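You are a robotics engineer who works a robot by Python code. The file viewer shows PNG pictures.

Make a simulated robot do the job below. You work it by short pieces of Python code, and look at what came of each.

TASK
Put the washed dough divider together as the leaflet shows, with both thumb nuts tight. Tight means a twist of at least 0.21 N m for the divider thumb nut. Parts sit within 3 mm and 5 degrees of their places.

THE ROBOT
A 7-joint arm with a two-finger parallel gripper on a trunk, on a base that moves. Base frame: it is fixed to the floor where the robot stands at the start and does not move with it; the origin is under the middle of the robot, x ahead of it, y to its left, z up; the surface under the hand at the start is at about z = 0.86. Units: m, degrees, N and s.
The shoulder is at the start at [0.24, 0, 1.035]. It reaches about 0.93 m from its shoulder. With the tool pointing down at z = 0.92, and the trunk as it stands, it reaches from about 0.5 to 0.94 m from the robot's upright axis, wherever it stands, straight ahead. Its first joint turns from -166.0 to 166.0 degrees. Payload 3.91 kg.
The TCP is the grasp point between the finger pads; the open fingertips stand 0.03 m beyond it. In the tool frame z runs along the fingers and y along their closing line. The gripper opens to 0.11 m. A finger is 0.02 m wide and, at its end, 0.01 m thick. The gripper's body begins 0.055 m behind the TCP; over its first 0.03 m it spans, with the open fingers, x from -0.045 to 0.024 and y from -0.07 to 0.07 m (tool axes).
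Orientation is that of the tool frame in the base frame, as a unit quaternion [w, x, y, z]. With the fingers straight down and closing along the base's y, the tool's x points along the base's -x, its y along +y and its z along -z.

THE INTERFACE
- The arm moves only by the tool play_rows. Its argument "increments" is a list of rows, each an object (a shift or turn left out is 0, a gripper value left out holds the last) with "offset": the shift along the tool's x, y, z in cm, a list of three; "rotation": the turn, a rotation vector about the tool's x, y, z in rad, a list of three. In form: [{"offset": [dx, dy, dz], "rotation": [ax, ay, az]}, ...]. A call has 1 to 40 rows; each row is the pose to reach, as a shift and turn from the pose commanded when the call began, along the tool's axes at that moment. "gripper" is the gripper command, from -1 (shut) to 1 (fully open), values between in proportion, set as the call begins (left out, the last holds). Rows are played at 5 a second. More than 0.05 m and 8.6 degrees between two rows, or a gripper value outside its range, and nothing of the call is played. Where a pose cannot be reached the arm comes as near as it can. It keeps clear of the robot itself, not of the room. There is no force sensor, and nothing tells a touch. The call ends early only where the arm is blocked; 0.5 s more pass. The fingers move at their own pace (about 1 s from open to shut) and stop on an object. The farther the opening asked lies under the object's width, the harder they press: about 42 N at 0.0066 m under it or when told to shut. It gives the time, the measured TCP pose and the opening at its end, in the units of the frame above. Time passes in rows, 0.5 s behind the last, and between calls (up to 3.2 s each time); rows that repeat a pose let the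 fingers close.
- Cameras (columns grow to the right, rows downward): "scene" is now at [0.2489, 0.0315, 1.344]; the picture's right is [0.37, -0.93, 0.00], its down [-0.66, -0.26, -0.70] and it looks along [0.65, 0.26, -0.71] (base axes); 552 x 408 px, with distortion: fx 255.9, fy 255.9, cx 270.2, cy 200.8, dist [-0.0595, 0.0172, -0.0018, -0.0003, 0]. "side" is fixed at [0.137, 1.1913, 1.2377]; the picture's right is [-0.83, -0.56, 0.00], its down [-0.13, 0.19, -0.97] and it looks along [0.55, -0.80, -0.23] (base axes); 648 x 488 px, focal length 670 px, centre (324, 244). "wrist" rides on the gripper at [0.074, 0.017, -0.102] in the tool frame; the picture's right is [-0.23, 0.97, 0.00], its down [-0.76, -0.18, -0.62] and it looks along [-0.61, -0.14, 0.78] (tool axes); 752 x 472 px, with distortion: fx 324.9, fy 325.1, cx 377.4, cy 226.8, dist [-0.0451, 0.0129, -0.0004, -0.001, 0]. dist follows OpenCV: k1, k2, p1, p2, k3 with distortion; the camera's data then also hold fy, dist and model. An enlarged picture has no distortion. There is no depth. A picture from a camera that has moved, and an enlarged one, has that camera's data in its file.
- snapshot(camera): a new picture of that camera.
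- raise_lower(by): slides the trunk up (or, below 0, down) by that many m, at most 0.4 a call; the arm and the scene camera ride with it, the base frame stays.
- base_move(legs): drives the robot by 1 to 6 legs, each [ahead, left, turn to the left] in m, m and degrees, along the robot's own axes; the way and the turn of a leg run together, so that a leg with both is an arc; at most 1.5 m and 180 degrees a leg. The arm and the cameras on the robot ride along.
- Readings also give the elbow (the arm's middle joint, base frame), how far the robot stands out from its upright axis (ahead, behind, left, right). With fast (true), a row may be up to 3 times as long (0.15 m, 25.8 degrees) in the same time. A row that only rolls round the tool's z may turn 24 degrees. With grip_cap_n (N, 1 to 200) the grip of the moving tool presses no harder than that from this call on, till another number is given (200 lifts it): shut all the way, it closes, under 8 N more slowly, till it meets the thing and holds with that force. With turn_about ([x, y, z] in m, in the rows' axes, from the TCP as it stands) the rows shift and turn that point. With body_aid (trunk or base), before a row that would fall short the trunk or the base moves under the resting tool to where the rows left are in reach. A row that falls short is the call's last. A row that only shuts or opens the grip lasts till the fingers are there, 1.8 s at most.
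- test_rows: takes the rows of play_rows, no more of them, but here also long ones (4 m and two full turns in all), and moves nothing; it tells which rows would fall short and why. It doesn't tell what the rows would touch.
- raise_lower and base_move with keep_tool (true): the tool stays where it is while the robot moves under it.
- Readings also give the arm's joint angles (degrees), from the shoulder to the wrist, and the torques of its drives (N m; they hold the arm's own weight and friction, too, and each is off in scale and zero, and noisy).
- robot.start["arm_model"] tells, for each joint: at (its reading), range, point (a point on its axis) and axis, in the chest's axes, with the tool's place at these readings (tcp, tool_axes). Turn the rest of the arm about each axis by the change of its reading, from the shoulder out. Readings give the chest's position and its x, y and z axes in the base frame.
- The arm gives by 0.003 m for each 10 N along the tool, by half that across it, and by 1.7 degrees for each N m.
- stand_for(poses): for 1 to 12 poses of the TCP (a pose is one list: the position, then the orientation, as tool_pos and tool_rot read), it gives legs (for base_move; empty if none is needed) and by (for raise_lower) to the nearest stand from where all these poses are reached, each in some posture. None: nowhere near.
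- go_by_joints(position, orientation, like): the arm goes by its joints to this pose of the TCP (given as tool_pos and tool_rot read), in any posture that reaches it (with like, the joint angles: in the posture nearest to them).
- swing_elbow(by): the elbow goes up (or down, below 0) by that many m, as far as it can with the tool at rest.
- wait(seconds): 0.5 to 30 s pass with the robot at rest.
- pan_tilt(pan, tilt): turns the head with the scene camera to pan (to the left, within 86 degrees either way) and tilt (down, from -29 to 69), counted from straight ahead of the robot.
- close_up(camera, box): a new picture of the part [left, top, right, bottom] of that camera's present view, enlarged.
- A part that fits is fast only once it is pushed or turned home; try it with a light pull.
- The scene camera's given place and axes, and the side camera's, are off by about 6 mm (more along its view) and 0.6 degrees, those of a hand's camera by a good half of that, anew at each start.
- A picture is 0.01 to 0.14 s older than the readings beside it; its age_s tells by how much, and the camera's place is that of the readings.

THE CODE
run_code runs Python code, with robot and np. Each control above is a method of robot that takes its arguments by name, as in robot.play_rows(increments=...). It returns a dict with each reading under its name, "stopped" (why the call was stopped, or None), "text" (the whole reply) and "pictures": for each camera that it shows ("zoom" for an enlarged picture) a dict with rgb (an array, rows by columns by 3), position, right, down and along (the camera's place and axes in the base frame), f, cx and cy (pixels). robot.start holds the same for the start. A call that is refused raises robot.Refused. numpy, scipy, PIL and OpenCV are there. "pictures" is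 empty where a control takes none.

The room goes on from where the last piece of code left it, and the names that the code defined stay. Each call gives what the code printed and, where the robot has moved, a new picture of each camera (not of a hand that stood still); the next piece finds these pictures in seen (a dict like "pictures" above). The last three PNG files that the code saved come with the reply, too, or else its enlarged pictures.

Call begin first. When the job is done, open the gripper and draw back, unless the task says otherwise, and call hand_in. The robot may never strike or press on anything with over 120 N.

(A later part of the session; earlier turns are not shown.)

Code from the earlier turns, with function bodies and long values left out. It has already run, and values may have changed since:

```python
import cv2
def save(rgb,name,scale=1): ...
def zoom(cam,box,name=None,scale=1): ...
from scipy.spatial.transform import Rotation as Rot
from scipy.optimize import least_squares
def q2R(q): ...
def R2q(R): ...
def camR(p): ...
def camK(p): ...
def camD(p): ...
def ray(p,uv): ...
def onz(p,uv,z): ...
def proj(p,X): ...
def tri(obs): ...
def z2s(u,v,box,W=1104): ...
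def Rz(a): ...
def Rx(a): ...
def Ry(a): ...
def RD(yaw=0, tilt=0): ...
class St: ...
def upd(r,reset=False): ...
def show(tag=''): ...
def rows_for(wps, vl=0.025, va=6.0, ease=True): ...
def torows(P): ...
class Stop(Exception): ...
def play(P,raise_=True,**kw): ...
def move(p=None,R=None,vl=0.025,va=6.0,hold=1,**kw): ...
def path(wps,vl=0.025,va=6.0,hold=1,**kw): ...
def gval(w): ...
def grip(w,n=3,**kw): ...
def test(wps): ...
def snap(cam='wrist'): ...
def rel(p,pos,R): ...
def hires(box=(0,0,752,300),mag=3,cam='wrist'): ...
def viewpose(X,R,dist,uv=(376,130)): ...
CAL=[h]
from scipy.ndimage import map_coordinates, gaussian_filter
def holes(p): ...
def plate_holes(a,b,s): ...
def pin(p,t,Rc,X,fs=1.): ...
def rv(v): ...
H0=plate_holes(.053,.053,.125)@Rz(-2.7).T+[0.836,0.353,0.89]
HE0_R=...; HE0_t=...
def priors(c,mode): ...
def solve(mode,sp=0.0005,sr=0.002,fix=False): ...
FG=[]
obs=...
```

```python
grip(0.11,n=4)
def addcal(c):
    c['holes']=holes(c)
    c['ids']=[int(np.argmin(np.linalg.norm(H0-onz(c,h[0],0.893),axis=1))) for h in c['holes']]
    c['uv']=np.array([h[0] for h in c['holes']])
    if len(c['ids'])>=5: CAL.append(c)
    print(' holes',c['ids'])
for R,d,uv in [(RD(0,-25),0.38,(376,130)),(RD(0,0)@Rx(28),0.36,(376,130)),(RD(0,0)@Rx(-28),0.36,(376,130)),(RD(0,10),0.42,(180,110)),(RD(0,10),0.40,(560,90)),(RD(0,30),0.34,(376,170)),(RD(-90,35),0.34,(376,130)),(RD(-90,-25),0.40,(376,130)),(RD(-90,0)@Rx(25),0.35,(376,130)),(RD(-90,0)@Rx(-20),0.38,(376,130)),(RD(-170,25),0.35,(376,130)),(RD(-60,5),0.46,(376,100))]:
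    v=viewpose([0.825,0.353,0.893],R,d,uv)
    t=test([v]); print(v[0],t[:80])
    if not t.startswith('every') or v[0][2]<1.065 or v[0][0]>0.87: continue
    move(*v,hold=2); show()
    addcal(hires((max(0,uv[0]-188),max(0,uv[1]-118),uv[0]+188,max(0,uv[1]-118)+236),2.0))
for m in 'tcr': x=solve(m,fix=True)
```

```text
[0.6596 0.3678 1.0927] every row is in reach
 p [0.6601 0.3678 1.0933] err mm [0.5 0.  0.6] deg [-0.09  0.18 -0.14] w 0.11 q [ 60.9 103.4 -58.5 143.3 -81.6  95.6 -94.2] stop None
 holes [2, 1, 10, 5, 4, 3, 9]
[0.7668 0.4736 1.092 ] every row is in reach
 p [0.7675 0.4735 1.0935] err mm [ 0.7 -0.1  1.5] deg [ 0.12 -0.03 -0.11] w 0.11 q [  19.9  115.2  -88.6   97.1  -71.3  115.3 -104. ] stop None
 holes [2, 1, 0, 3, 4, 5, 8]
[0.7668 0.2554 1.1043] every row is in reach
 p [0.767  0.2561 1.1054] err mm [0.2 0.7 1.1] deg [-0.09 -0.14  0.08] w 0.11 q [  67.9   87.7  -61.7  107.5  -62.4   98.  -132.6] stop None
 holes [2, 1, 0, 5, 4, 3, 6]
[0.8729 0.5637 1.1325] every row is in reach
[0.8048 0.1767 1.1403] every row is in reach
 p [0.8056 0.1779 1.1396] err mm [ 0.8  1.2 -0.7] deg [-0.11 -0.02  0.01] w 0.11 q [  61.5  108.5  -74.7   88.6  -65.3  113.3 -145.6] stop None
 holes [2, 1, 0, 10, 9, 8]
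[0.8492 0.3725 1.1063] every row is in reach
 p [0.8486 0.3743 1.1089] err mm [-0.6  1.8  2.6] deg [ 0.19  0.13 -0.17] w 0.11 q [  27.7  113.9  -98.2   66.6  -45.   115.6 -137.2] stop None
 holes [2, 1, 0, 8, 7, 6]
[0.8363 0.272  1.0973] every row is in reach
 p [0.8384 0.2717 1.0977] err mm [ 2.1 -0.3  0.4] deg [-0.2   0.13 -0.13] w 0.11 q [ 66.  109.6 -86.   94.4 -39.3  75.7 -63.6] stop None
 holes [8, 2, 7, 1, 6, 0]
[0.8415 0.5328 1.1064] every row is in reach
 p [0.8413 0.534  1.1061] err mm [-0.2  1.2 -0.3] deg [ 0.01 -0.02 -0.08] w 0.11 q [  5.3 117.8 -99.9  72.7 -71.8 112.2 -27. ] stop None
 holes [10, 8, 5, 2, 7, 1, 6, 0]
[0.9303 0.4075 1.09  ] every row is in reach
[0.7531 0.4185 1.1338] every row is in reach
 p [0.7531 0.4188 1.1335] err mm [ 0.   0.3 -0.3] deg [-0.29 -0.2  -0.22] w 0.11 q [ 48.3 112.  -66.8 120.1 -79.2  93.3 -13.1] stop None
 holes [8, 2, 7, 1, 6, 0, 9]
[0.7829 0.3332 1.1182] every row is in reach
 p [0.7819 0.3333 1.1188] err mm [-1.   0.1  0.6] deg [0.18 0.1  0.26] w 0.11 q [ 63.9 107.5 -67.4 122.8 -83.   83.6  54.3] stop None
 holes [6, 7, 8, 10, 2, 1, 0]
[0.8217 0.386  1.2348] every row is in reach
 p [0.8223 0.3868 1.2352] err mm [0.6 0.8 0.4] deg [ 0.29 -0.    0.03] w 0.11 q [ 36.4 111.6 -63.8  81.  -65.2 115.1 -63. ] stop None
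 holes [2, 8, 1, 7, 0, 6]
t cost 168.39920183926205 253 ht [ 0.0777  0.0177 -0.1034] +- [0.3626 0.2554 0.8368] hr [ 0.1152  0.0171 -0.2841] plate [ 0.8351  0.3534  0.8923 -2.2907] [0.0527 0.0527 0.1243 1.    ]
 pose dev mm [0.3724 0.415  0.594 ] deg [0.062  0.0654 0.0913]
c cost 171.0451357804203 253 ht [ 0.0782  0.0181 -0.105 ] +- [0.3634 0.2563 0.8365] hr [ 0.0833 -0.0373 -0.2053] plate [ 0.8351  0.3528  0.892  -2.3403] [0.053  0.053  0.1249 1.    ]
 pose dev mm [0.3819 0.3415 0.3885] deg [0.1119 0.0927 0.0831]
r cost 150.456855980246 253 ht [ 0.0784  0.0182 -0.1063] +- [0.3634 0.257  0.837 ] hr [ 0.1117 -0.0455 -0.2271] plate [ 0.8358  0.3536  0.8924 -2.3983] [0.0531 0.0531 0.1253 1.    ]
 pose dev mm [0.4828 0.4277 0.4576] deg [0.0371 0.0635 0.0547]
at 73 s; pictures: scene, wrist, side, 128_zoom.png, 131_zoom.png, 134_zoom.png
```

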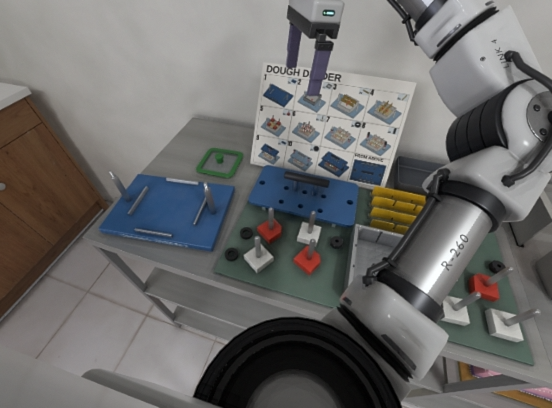

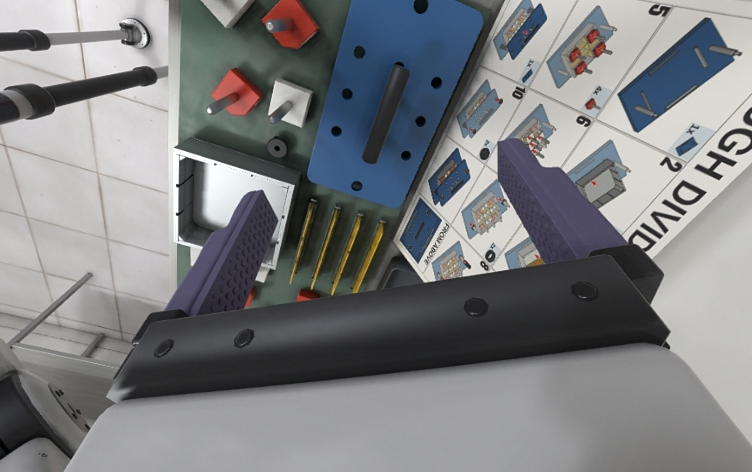

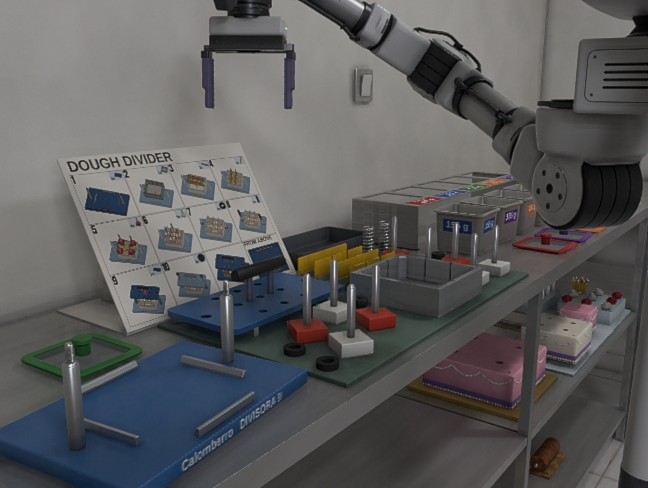

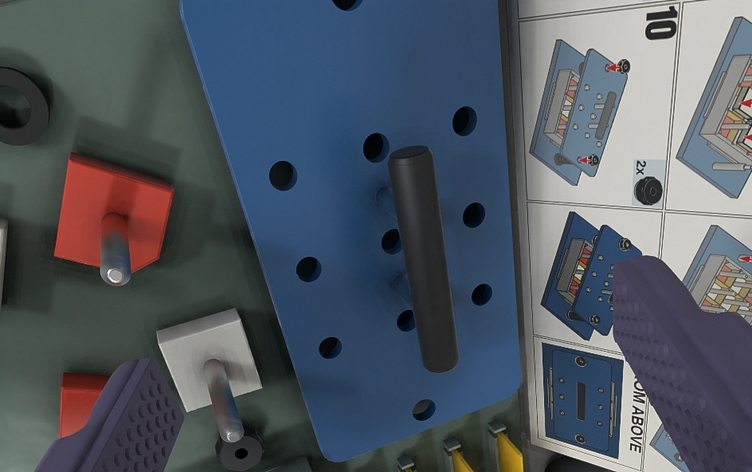

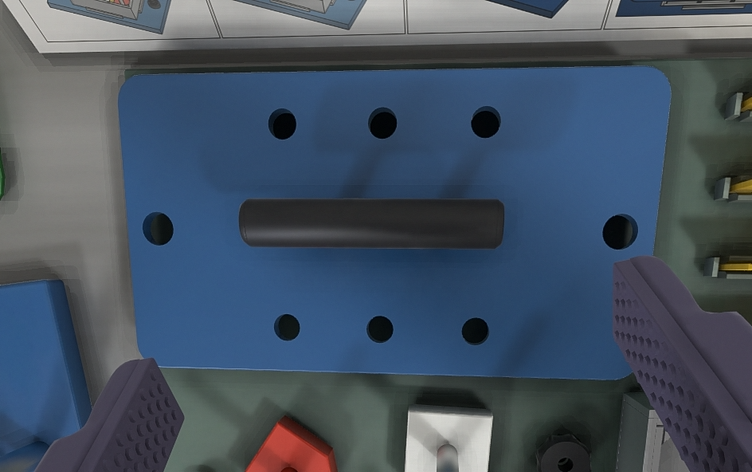

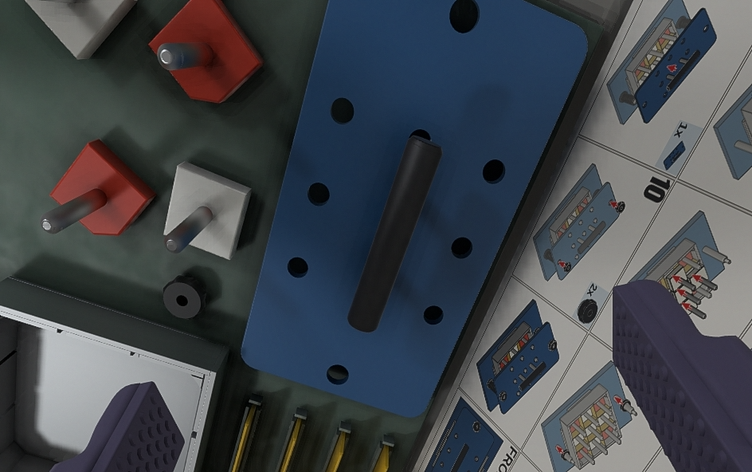

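```python
w=seen['wrist']; print('pole foot',onz(w,(130,32),0.0), 'at z .3',onz(w,(130,32),0.3))
def fuse(c,wp=(0.3,0.4,0.3),wr=(0.3,0.2,0.5)):
    E=[priors(c,m) for m in 'tcr']
    return sum(a*e[0] for a,e in zip(wp,E)), Rot.from_matrix([e[1] for e in E]).mean(weights=wr).as_matrix()
_pri=priors
def priors(c,mode):
    if mode=='f': return fuse(c)
    return _pri(c,mode)
x=solve('f',0.0004,0.001,fix=True)
HE_t,HE_R=x[:3].copy(),HE0_R@rv(x[3:6]); PLATE=dict(p=x[6:9].copy(),yaw=x[9])
H=plate_holes(*x[12:15])@Rz(x[9]).T+x[6:9]
D={m:[] for m in 'tcrf'}
for i,c in enumerate(CAL):
    e=x[16+6*i:22+6*i];p,R=fuse(c);p=p+e[:3];R=rv(e[3:])@R
    for m in D:
        a,b=priors(c,m);D[m].append(np.r_[(a-p)*1000,Rot.from_matrix(b@R.T).as_rotvec(degrees=True)])
for m in D: print(m,'mean',np.mean(D[m],0),'sd',np.std(D[m],0))
print(np.round(np.array(D['c']),2))
print('hole r',[np.round(np.mean([np.linalg.norm(onz(dict(c,position=fuse(c)[0]+fuse(c)[1]@HE_t,**dict(zip(('right','down','along'),(fuse(c)[1]@HE_R).T))),h[1],x[8])-H[k],axis=1).mean() for c in CAL for h,j in zip(c['holes'],c['ids']) if j==k]),4) for k in range(11)])
p=zoom('wrist',[0,0,250,160],'a.png')
```

```text
pole foot [-0.0696  0.1427  0.    ] at z .3 [0.1255 0.2113 0.3   ]
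f cost 130.0636753226314 253 ht [ 0.0781  0.018  -0.1049] +- [0.2961 0.2111 0.6588] hr [ 0.1029 -0.0183 -0.2411] plate [ 0.8353  0.3532  0.8922 -2.3512] [0.053  0.053  0.1249 1.    ]
 pose dev mm [0.2144 0.2606 0.2386] deg [0.0218 0.025  0.0385]
t mean [ 0.0002  0.19    0.1936 -0.0022  0.0138  0.0005] sd [0.5158 0.4828 0.6834 0.0668 0.0494 0.0884]
c mean [-0.291  -0.4119 -0.1613  0.005   0.0008  0.057 ] sd [0.4254 0.3538 0.423  0.1362 0.1164 0.0806]
r mean [ 0.3877  0.3592  0.0215 -0.0066 -0.0085 -0.0244] sd [0.683  0.5633 0.4848 0.0463 0.0336 0.0478]
f mean [-0.      0.      0.     -0.003   0.0001 -0.0006] sd [0.2144 0.2606 0.2386 0.0218 0.025  0.0385]
[[-0.93 -0.16  1.09  0.07  0.19  0.1 ]
 [-0.4  -0.18 -0.49 -0.2   0.1   0.18]
 [ 0.33 -0.71  0.36 -0.07 -0.02 -0.06]
 [ 0.31  0.1  -0.54  0.22  0.    0.03]
 [-0.58  0.03  0.   -0.03 -0.1   0.07]
 [-0.22 -0.96 -0.18 -0.02 -0.09  0.13]
 [ 0.03 -0.53 -0.16  0.02  0.12  0.06]
 [-1.01 -0.19 -0.04  0.06  0.04 -0.02]
 [-0.64 -0.69 -0.16  0.1  -0.17  0.02]
 [ 0.02 -0.04  0.15  0.14 -0.16  0.16]
 [-0.17 -0.04 -0.51 -0.19 -0.06  0.04]
 [-0.05 -0.77 -0.52  0.08  0.13 -0.01]
 [-0.41 -0.28 -0.25 -0.02  0.02  0.12]
 [ 0.3  -1.21 -0.82 -0.04 -0.08 -0.03]
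 [-1.11 -0.76 -0.27  0.18 -0.17  0.03]
 [-0.09 -0.5   0.35  0.01 -0.01  0.1 ]
 [-0.09 -0.45 -0.59  0.21  0.23  0.23]
 [-0.15 -0.26 -0.3  -0.16 -0.06 -0.06]
 [-0.65 -0.21 -0.18 -0.27  0.11 -0.02]]
hole r [np.float64(0.0074), np.float64(0.0074), np.float64(0.0075), np.float64(0.0074), np.float64(0.0074), np.float64(0.0074), np.float64(0.0074), np.float64(0.0074), np.float64(0.0074), np.float64(0.0088), np.float64(0.0088)]
at 73 s; pictures: a.png
```

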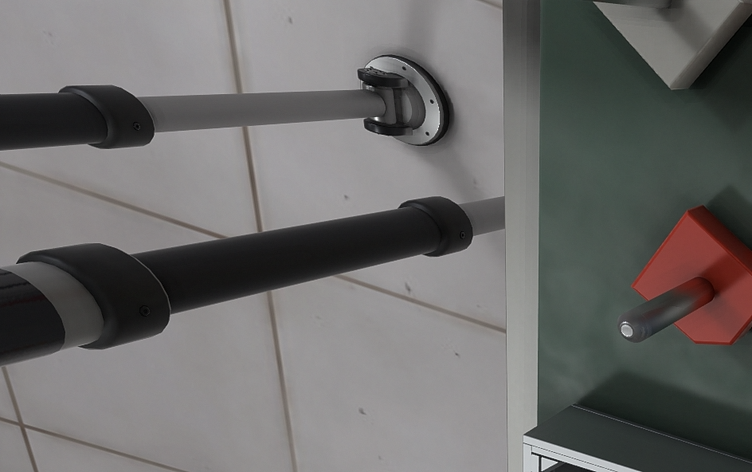

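```python
def fixcam(c):
    p,R=fuse(c); c['fp'],c['fR']=p,R; setcam(c,p,R); return c
def setcam(c,p,R):
    c['position']=p+R@HE_t; M=R@HE_R; c['right'],c['down'],c['along']=M.T
    return c
def look(box=(140,0,610,260),mag=2.0): return fixcam(hires(box,mag))
for c in CAL: fixcam(c)
wp=[([0.72,0.5,1.2],RD(-160,0))]
print(test(wp)); path(wp); show()
r=robot.pan_tilt(pan=-70,tilt=69)
```

```text
every row is in reach
 p [0.721  0.5027 1.2   ] err mm [1.  2.7 0. ] deg [-0.23 -0.04  0.15] w 0.11 q [ 31.1 119.  -68.5  99.4 -57.1 103.9  58.2] stop None
at 79 s; pictures: scene, wrist, side
```

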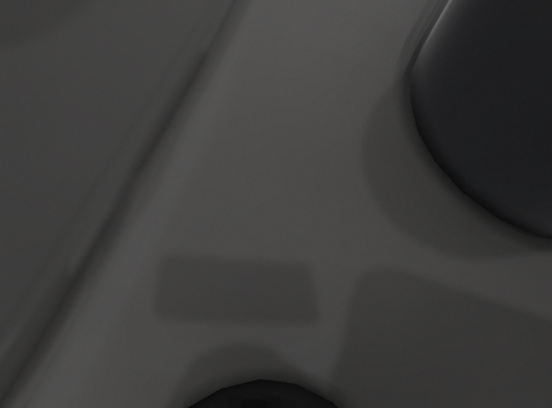

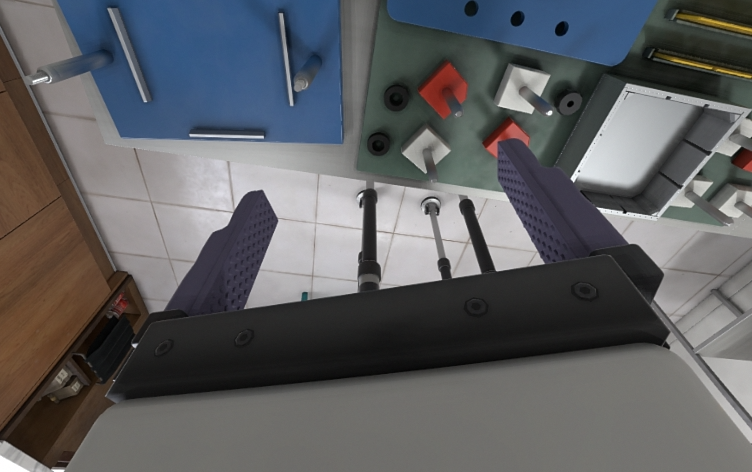

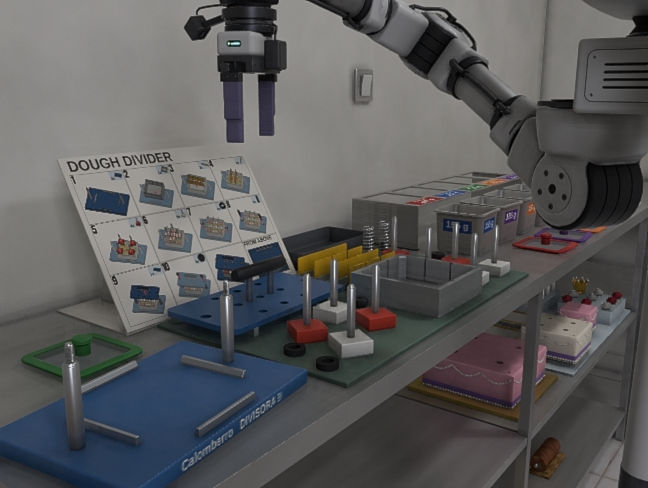

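```python
w=seen['wrist']; print(onz(w,[(365,198),(430,206)],0.02))
robot.pan_tilt(pan=30,tilt=50)
BV=[]
for R,d in [(RD(-150,15),0.36),(RD(-90,15),0.36),(RD(-10,15),0.36),(RD(40,10),0.36)]:
    v=viewpose([0.69,0.70,0.885],R,d,(376,125))
    t=test([v]); print(v[0],t[:120])
    if not t.startswith('every'): continue
    move(*v,hold=2); show()
    BV.append(look((140,0,610,280),3))
for i,b in enumerate(BV[-3:]): save(b['rgb'],'abc'[i]+'.png')
```

```text
[[-0.0517  0.4636  0.02  ]
 [-0.0604  0.1489  0.02  ]]
[0.6843 0.6815 1.1205] every row is in reach
 p [0.6837 0.6834 1.1191] err mm [-0.6  1.9 -1.4] deg [-0.18 -0.03 -0.21] w 0.11 q [  6.1 112.4 -76.8 102.1 -79.4  92.1  69.4] stop None
[0.7032 0.6858 1.1205] every row is in reach
 p [0.7045 0.6867 1.12  ] err mm [ 1.3  0.9 -0.5] deg [ 0.03 -0.24 -0.03] w 0.11 q [  7.4 102.4 -70.6  96.1 -76.   92.4   3.2] stop None
[0.7063 0.7105 1.1205] every row is in reach
 p [0.7066 0.7117 1.1214] err mm [0.3 1.2 0.9] deg [-0.05  0.24 -0.18] w 0.11 q [ -5.  103.7 -76.   74.3 -64.3 105.6 -82.8] stop None
[0.6766 0.706  1.1208] every row is in reach
 p [0.6779 0.7065 1.1209] err mm [1.3 0.5 0.1] deg [-0.1   0.22  0.03] w 0.11 q [  -7.5  107.8  -79.6   78.8  -65.7  109.4 -127.6] stop None
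at 94 s; pictures: scene, wrist, side, a.png, b.png, c.png
```

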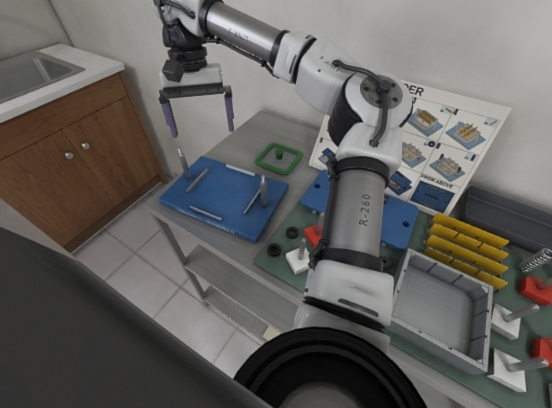

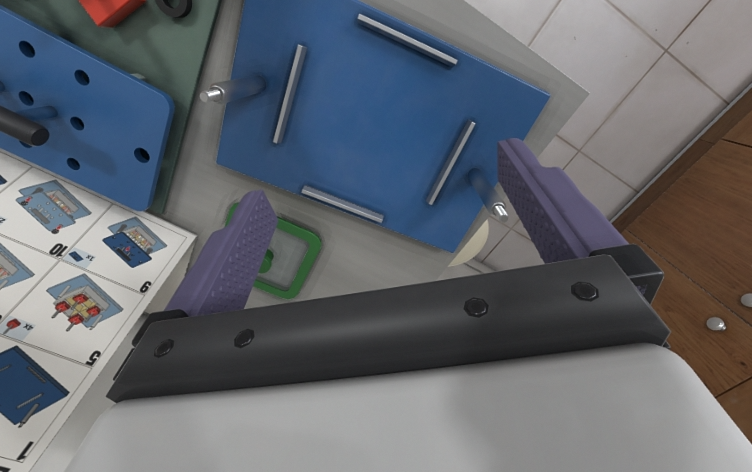

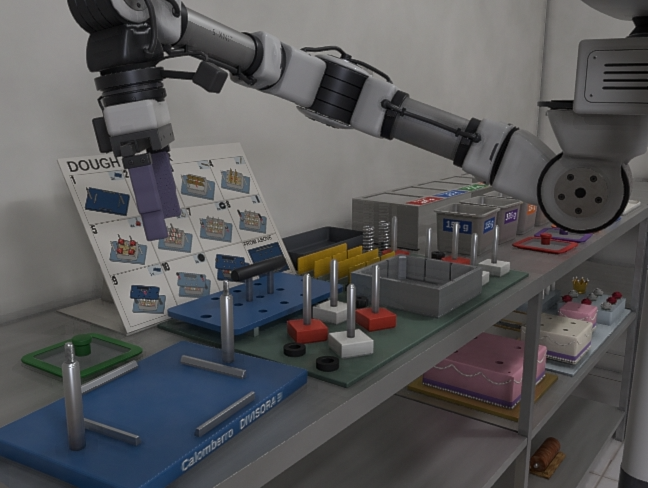

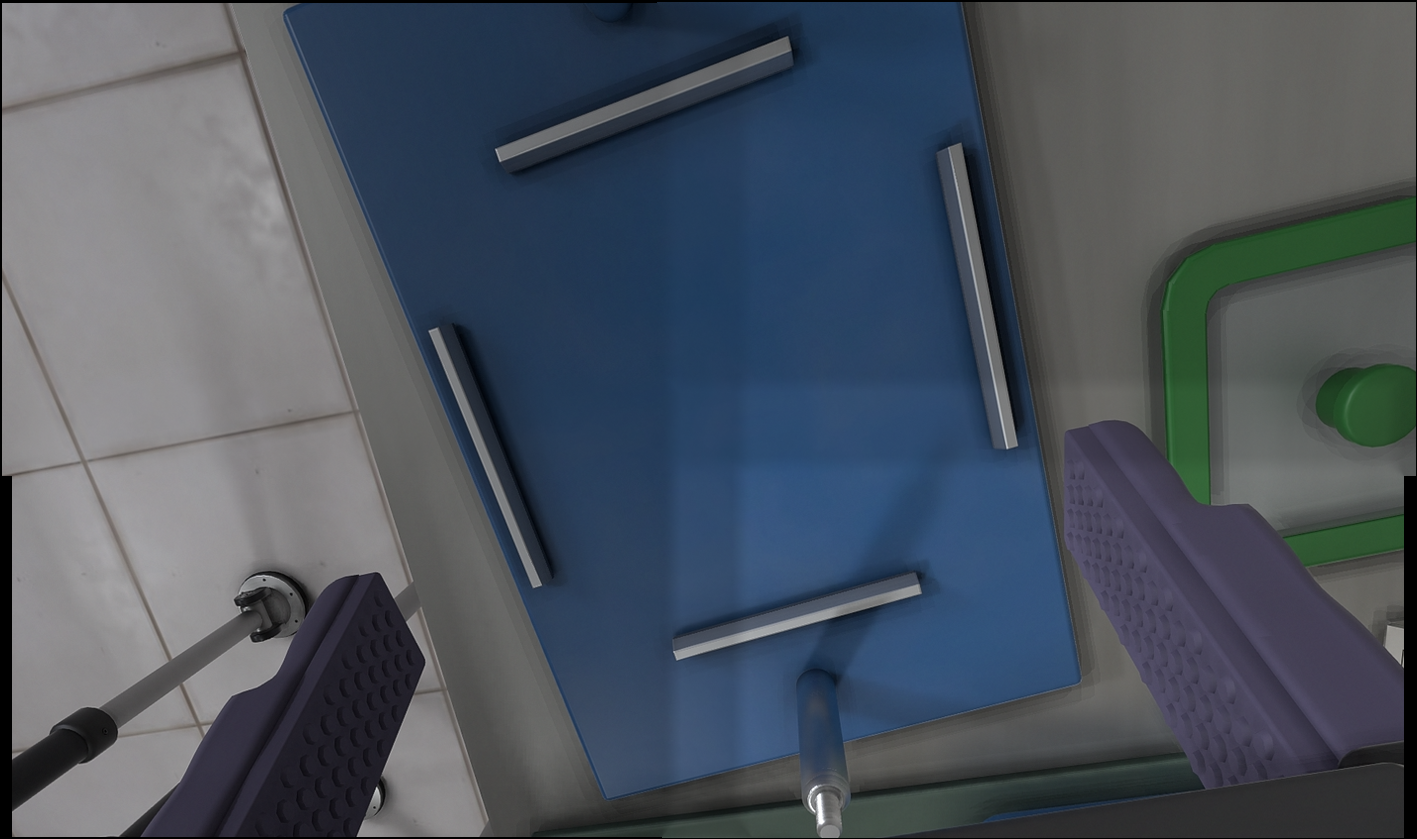

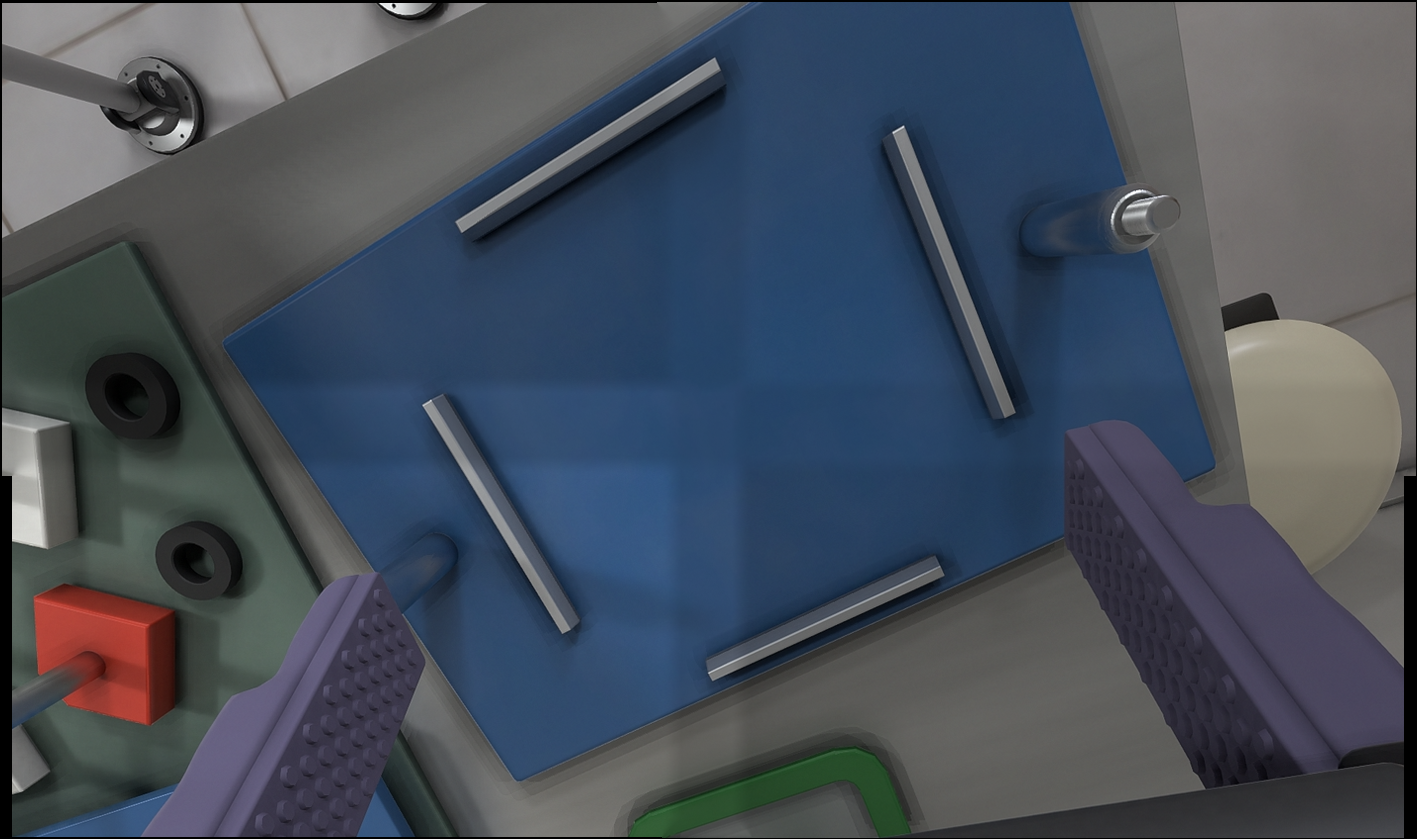

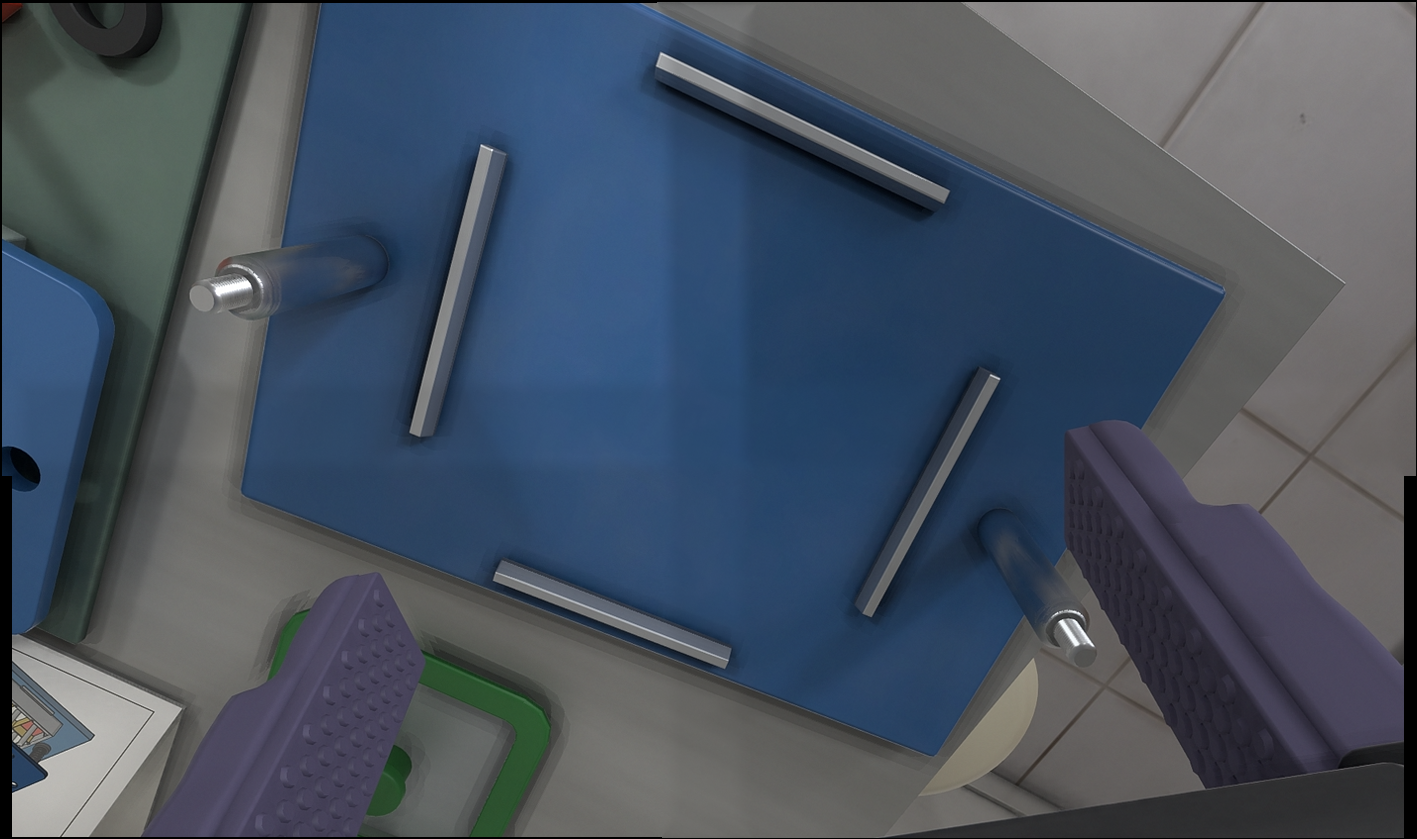

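```python
a,b,c=BV[1:4]
for n,o in dict(near1=[(b,(456,223)),(c,(661,53)),(a,(532,587))],near1i=[(b,(463,232)),(c,(657,63)),(a,(541,584))],near2=[(b,(713,58)),(c,(950,193)),(a,(428,330))],
  far1=[(b,(712,681)),(c,(493,581)),(a,(1018,446))],far2=[(b,(944,574)),(c,(727,667)),(a,(961,143))],
  left1=[(b,(905,127)),(c,(1000,377)),(a,(496,150))],left2=[(b,(1015,412)),(c,(870,617)),(a,(789,37))],
  right1=[(b,(423,403)),(c,(481,144)),(a,(677,660))],right2=[(b,(562,633)),(c,(410,433)),(a,(921,593))],
  postL=[(b,(1163,212)),(c,(1084,655))],postR=[(c,(202,297)),(a,(829,831))],
  cFR=[(b,(518,780)),(c,(243,494)),(a,(1080,681))],cNR=[(b,(224,346)),(a,(608,799))],cFL=[(b,(1215,467)),(c,(936,756))],cNL=[(c,(1224,294)),(a,(286,15))]).items(): print(n,*tri(o))
def gmask(p):
    im=p['rgb'].astype(np.float32); r,g,b=im[...,0],im[...,1],im[...,2]
    m=((b>g*1.12+2)&(r>g*1.0)&(b>r*1.08)).astype(np.uint8)
    m=cv2.morphologyEx(m,cv2.MORPH_OPEN,np.ones((5,5),np.uint8))
    m|=(im.sum(2)==0).astype(np.uint8)
    return cv2.dilate(m,np.ones((9,9),np.uint8))>0
def prep(p):
    if 'sm' not in p:
        im=np.sqrt(p['rgb'].astype(np.float32))*16
        p['sm']=cv2.GaussianBlur(im,(0,0),0.8); p['mask']=gmask(p) if p.get('cam','wrist')=='wrist' else np.zeros(im.shape[:2],bool)
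def seg(a,b,n=12,m=0.06):
    t=np.linspace(m,1-m,n)[:,None]; a=np.array(a,float);b=np.array(b,float)
    return a+(b-a)*t, np.tile((b-a)/np.linalg.norm(b-a),(n,1))
def circ(c,r,n=24,R=np.eye(3),a0=0,a1=360):
    t=np.radians(np.linspace(a0,a1,n,endpoint=(a1-a0)<360))
    return np.array(c)+r*np.c_[np.cos(t),np.sin(t),0*t]@R.T, np.c_[-np.sin(t),np.cos(t),0*t]@R.T
def sil(a,b,r,cam,n=10,m=0.06):
    a=np.array(a,float);b=np.array(b,float);d=(b-a)/np.linalg.norm(b-a)
    v=cam-a;v=v-d*(v@d);L=np.linalg.norm(v);v/=L;u=np.cross(d,v);k=r/L
    return [seg(a+o,b+o,n,m) for o in (r*(k*v+np.sqrt(1-k*k)*u),r*(k*v-np.sqrt(1-k*k)*u))]
def cat(L): return np.vstack([l[0] for l in L]),np.vstack([l[1] for l in L])
def findedges(p,t,Rc,X,T,rng,thr=1.5):
    prep(p); uv=pin(p,t,Rc,X); tg=pin(p,t,Rc,X+T*1e-4)-uv; tg/=np.linalg.norm(tg,axis=1)[:,None]+1e-12; nr=np.c_[-tg[:,1],tg[:,0]]
    s=np.arange(-rng-1,rng+1.01,0.5); H,W=p['mask'].shape
    G=uv[:,None,None,:]+nr[:,None,None,:]*s[None,:,None,None]+tg[:,None,None,:]*np.array([-1.5,0,1.5])[None,None,:,None]
    ok=(G[...,0].min((1,2))>2)&(G[...,0].max((1,2))<W-3)&(G[...,1].min((1,2))>2)&(G[...,1].max((1,2))<H-3)&(((X-t)@Rc)[:,2]>0.02)
    Gi=np.clip(np.nan_to_num(G),0,[W-1,H-1])
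    ok&=~p['mask'][Gi[:,len(s)//2,1,1].astype(int),Gi[:,len(s)//2,1,0].astype(int)]
    V=np.stack([map_coordinates(p['sm'][...,k],[Gi[...,1],Gi[...,0]],order=1).mean(2) for k in range(3)],-1)
    g=np.linalg.norm(np.gradient(V,0.5,axis=1),axis=2)/1.732
    pk=np.zeros_like(g);pk[:,1:-1]=g[:,1:-1]*((g[:,1:-1]>=g[:,:-2])&(g[:,1:-1]>g[:,2:]))
    sc=np.sqrt(pk)*(pk>thr)*np.exp(-0.5*(s/(0.7*rng))**2); k=np.clip(sc.argmax(1),1,len(s)-2); i=np.arange(len(k))
    ok&=sc[i,k]>0
    dd=0.5*(g[i,k-1]-g[i,k+1])/(g[i,k-1]-2*g[i,k]+g[i,k+1]-1e-9)
    return ok,uv+nr*(s[k]+0.5*np.clip(dd,-1,1))[:,None],nr
def fit(model,par,free,views,rngs=(10,6,3,2),sp=0.0003,sr=0.0006,prior={},verbose=True,thr=1.5,sig=0.7):
    # model(par,campos) -> list of (points,tangents[,visible])
    par=dict(par); n=len(free); E=np.zeros((len(views),6)); dev=sp>0; p0=dict(par)
    def cam(v,e): return np.array(v['position'])+e[:3], rv(e[3:])@camR(v)
    def ev(P,t):
        L=model(P,t); X,T=cat(L); vis=np.concatenate([np.broadcast_to(l[2] if len(l)>2 else True,len(l[0])) for l in L]); return X,T,vis
    for rng in rngs:
        M=[]
        for v,e in zip(views,E):
            t,Rc=cam(v,e);X,T,vis=ev(par,t);ok,uv,nr=findedges(v,t,Rc,X,T,rng,thr);M.append((ok&vis,uv,nr))
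        def f(x,raw=False):
            P=dict(par);P.update(zip(free,x[:n]));res=[]
            for j,(v,(ok,uv,nr)) in enumerate(zip(views,M)):
                e=x[n+6*j:n+6*j+6] if dev else np.zeros(6);t,Rc=cam(v,e);X=cat(model(P,t))[0]
                res.append(((pin(v,t,Rc,X[ok])-uv[ok])*nr[ok]).sum(1))
            r=np.concatenate(res)
            if raw: return r
            c=max(0.6,rng/4); r=np.sign(r)*np.sqrt(np.log1p((r/c)**2))*c/sig
            ex=[[(P[k]-p0[k])/s for k,s in prior.items() if k in free]]
            if dev: ex.append((x[n:].reshape(-1,6)/np.r_[[sp]*3,[sr]*3]).ravel())
            return np.concatenate([r]+ex)
        x0=np.r_[[par[k] for k in free],E.ravel() if dev else []]
        s=least_squares(f,x0,x_scale='jac',max_nfev=25); par.update(zip(free,map(float,s.x[:n])))
        if dev: E=s.x[n:].reshape(-1,6)
    sd=np.sqrt(np.diag(np.linalg.pinv(s.jac.T@s.jac)))[:n]; r=f(s.x,True)
    if verbose:
        print(' '.join(f'{k}={par[k]:.4f}({d:.4f})' for k,d in zip(free,sd)),'| n',[int(m[0].sum()) for m in M],'med %.2f px'%np.median(np.abs(r)))
        if dev: print(' cam dev mm',np.round(np.abs(E[:,:3]).max(0)*1000,2),'deg',np.round(np.degrees(np.abs(E[:,3:]).max(0)),2))
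    fit.last=(M,E); return par
def draw(model,par,v,name,e=np.zeros(6),scale=1,crop=True,pad=40,gain=1.0):
    t,Rc=np.array(v['position'])+e[:3],rv(e[3:])@camR(v)
    im=np.clip(v['rgb'].astype(np.float32)*gain,0,255).astype(np.uint8)
    im=cv2.resize(im,None,fx=scale,fy=scale,interpolation=cv2.INTER_CUBIC); U=[]
    for l in model(par,t):
        vis=np.broadcast_to(l[2] if len(l)>2 else True,len(l[0]))
        uv=(pin(v,t,Rc,l[0][vis])+0.5)*scale-0.5; U.append(uv)
        for u in uv:
            if np.abs(u).max()<1e4: cv2.circle(im,tuple(int(round(a*16)) for a in u),20,(0,255,0),-1,cv2.LINE_AA,4)
    if crop:
        U=np.vstack(U);a=np.maximum(U.min(0)-pad,0).astype(int);b=(U.max(0)+pad).astype(int); im=im[a[1]:b[1],a[0]:b[0]]
    if name: save(np.ascontiguousarray(im),name)
    return im
```

```text
near1 [0.6072 0.6417 0.8928] [array([-0.6, -2.1]), array([-0. ,  1.4]), array([1. , 0.4])]
near1i [0.6099 0.6414 0.889 ] [array([-1.3, -2. ]), array([0.2, 1.4]), array([1.1, 0. ])]
near2 [0.5986 0.7408 0.8941] [array([ 1. , -0.6]), array([-0.8,  0.1]), array([-0.2,  0.5])]
far1 [0.7955 0.6582 0.8938] [array([-0.3, -0.7]), array([-0.5,  0.4]), array([ 0.2, -0.3])]
far2 [0.787  0.7579 0.8909] [array([-0.1, -1. ]), array([-1.9,  0.5]), array([-0.8, -1.7])]
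left1 [0.6388 0.7898 0.8898] [array([-2. , -1.8]), array([-0.9,  1.1]), array([ 0.3, -1.8])]
left2 [0.7387 0.7982 0.8916] [array([-0.8,  0.2]), array([0., 0.]), array([-0.1, -1. ])]
right1 [0.6554 0.6001 0.8904] [array([-0.8,  0.5]), array([ 0.3, -0.1]), array([-0. , -0.7])]
right2 [0.7547 0.61   0.8938] [array([-0.2, -0.5]), array([-0.1,  0.3]), array([0.3, 0. ])]
postL [0.6857 0.8245 0.9924] [array([ 0.3, -0.6]), array([-0.5,  0.1])]
postR [0.7077 0.5747 0.9935] [array([ 1.3, -0. ]), array([0.5, 0.8])]
cFR [0.8137 0.5559 0.8821] [array([-0.5, -0.1]), array([-0. ,  0.2]), array([ 0.1, -0.4])]
cNR [0.6093 0.5396 0.8863] [array([ 0.3, -0.1]), array([0. , 0.2])]
cFL [0.7867 0.8627 0.8816] [array([ 0.8, -1.9]), array([-1.5,  0.6])]
cNL [0.5807 0.8432 0.8821] [array([-1.4, -0. ]), array([-1.2, -1.2])]
at 94 s; pictures: none, as the robot has not moved
```

```python
def tf(L,R,t): return [(l[0]@R.T+t,l[1]@R.T)+tuple(l[2:]) for l in L]
def m_base(P,cam):
    R=Rz(P['yaw']);t=np.array([P['x'],P['y'],0]);c=(cam-t)@R;L=[]
    for k in range(4):
        Q=Rz(90*k)
        L+=tf([seg([P['ro'],-P['hl'],P['zr']],[P['ro'],P['hl'],P['zr']]),seg([P['ri'],-P['hl'],P['zr']],[P['ri'],P['hl'],P['zr']])],Q,0)
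        for s in(-1,1): L+=tf([seg([P['ri'],s*P['hl'],P['zr']],[P['ro'],s*P['hl'],P['zr']],2,0.35)],Q,0)
    for s in(-1,1):
        L.append(seg([s*P['bx'],-P['by'],P['zb']],[s*P['bx'],P['by'],P['zb']],20)+(c[0]*s<P['bx'],))
        L.append(seg([-P['bx'],s*P['by'],P['zb']],[P['bx'],s*P['by'],P['zb']],16)+(c[1]*s<P['by'],))
        L+=sil([0,s*P['s'],P['zb']+0.04],[0,s*P['s'],P['zs']-0.003],P['rp'],c,8)
        L+=sil([0,s*P['s'],P['zs']+0.006],[0,s*P['s'],P['zt']-0.001],P['rt'],c,4)
        a=np.degrees(np.arctan2(s*P['s']-c[1],-c[0]))
        L.append(circ([0,s*P['s'],P['zt']-0.0005],P['rt']-0.0003,8,a0=a-70,a1=a+70))
    return tf(L,R,t)
BASE=dict(x=0.6968,y=0.6995,yaw=5.0,ro=0.095,ri=0.0918,hl=0.05,zr=0.892,bx=0.103,by=0.153,zb=0.883,s=0.125,zs=0.975,rp=0.008,zt=0.993,rt=0.004)
BASE=fit(m_base,BASE,['x','y','yaw','ro','ri','hl','zr','bx','by','zb','s','rp','zt','rt'],BV,rngs=(5,4,3,2))
for i in range(3): draw(m_base,BASE,BV[[0,2,3][i]],'abc'[i]+'.png',fit.last[1][[0,2,3][i]],1.2,gain=1.3)
```

```text
x=0.6969(0.0002) y=0.6993(0.0002) yaw=5.0506(0.0196) ro=0.0951(0.0003) ri=0.0909(0.0003) hl=0.0501(0.0002) zr=0.8917(0.0012) bx=0.1024(0.0004) by=0.1523(0.0005) zb=0.8867(0.0013) s=0.1251(0.0004) rp=0.0080(0.0000) zt=0.9936(0.0008) rt=0.0040(0.0000) | n [200, 182, 202, 228] med 0.20 px
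 cam dev mm [0.21 0.27 0.22] deg [0.05 0.03 0.02]
at 94 s; pictures: a.png, b.png, c.png
```

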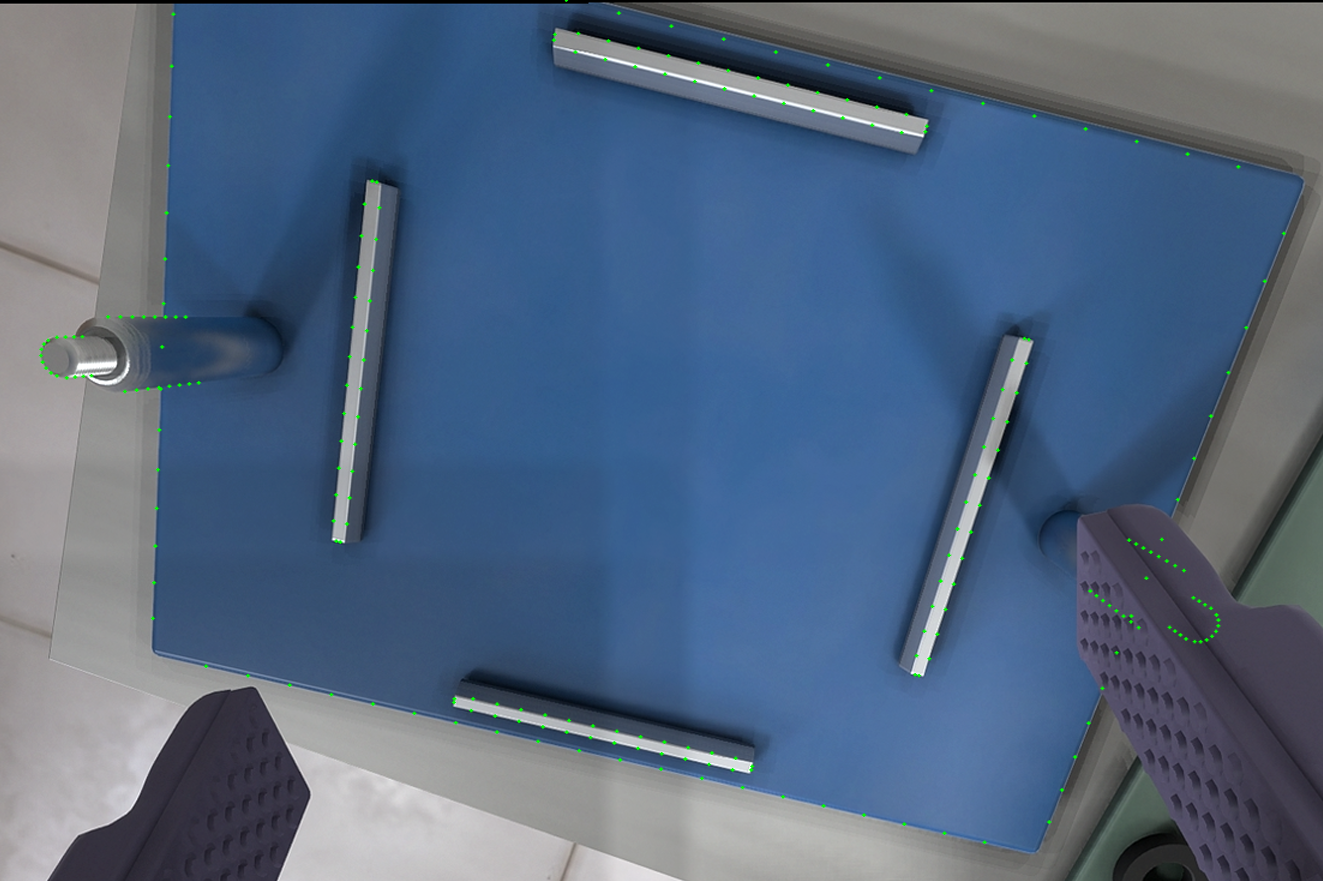

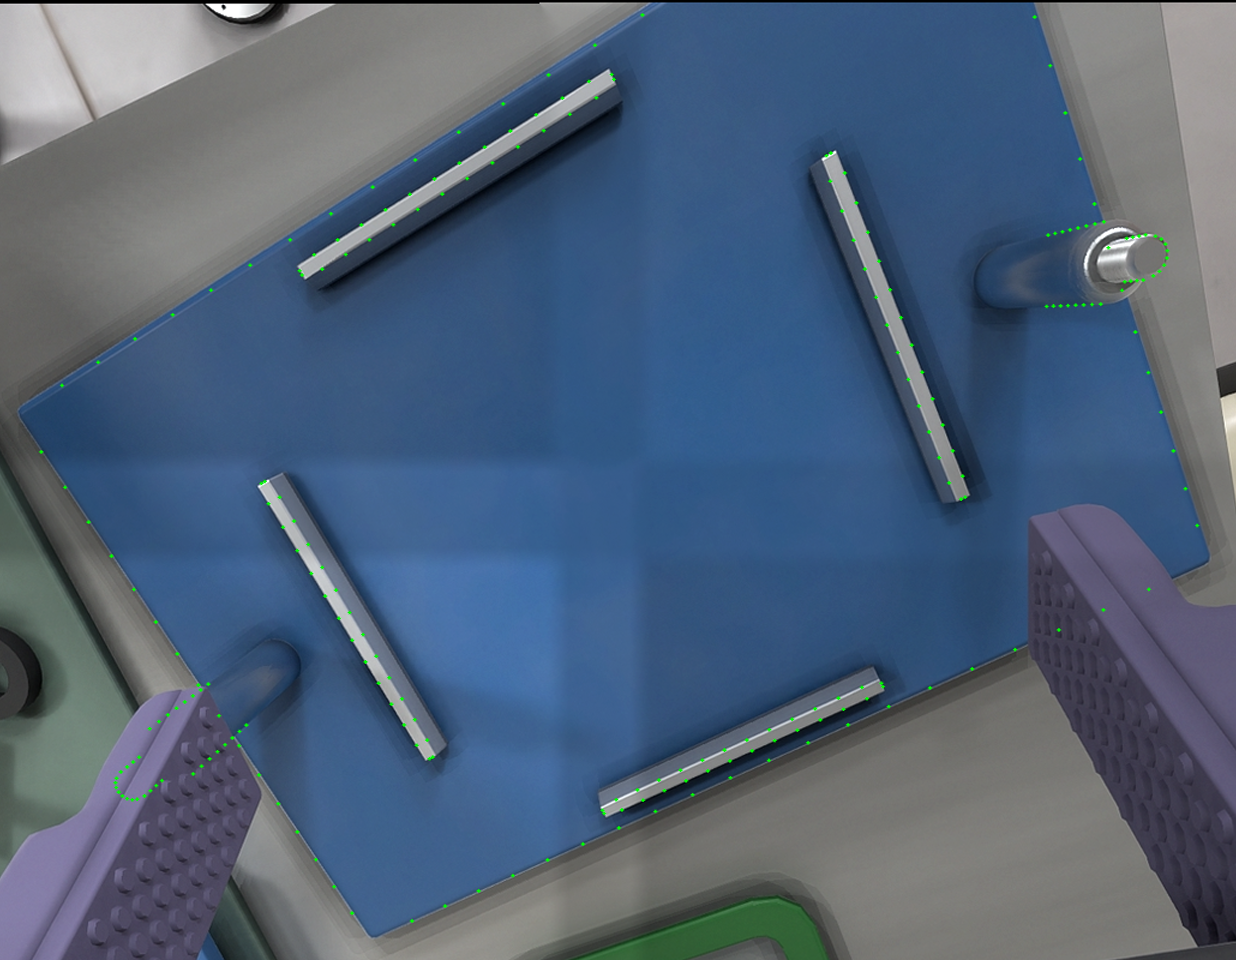

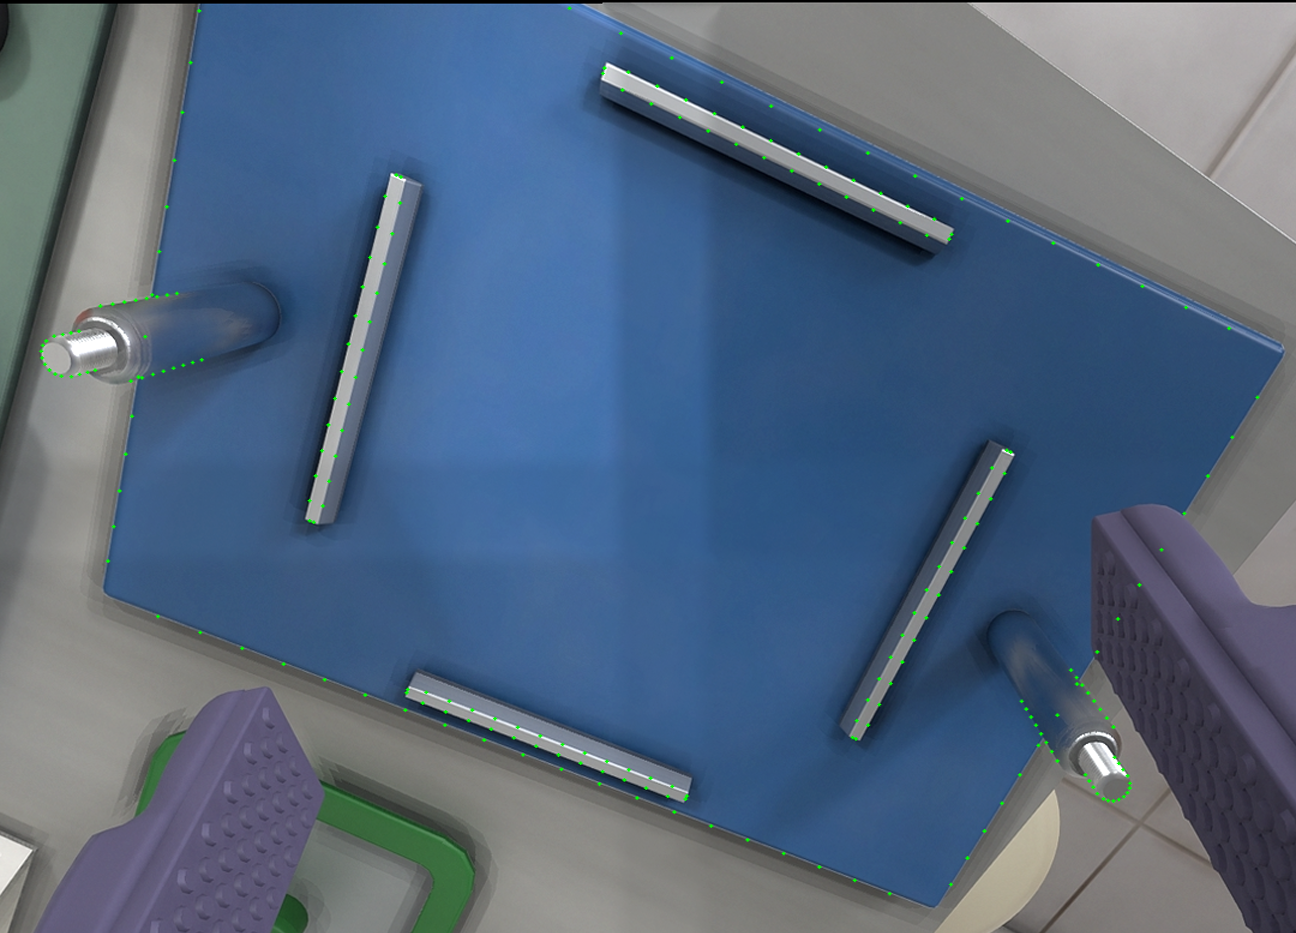

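```python
robot.pan_tilt(pan=0,tilt=50)
PV=[]
move([0.70,0.45,1.14],RD(0,10))
for X,R,d in [([0.69,0.14,0.91],RD(0,5),0.34),([0.69,0.14,0.91],RD(-90,10),0.34),([0.70,0.14,0.91],RD(-165,5),0.34)]:
    v=viewpose(X,R,d,(376,125))
    t=test([v]); print(v[0],t[:120])
    if not t.startswith('every'): continue
    move(*v,hold=2); show()
    PV.append(look((140,0,610,280),3))
for i,b in enumerate(PV[-3:]): save(b['rgb'],'abc'[i]+'.png')
```

```text
[0.6684 0.1515 1.1252] every row is in reach
 p [0.6679 0.1507 1.1252] err mm [-0.5 -0.8  0. ] deg [ 0.23 -0.07 -0.01] w 0.11 q [  87.6  108.6  -66.3  117.4  -58.8  105.  -142.6] stop None
[0.7015 0.1428 1.1262] every row is in reach
 p [0.7013 0.1431 1.1265] err mm [-0.2  0.3  0.3] deg [ 0.14 -0.06 -0.25] w 0.11 q [ 89.6 110.9 -70.2 111.4 -54.1  94.7 -60.7] stop None
[0.7238 0.1345 1.1252] every row is in reach
 p [0.7239 0.1358 1.1247] err mm [ 0.1  1.3 -0.5] deg [ 0.14  0.16 -0.16] w 0.11 q [ 86.9 110.7 -69.7 112.4 -64.1  94.7  16.7] stop None
at 110 s; pictures: scene, wrist, side, a.png, b.png, c.png
```

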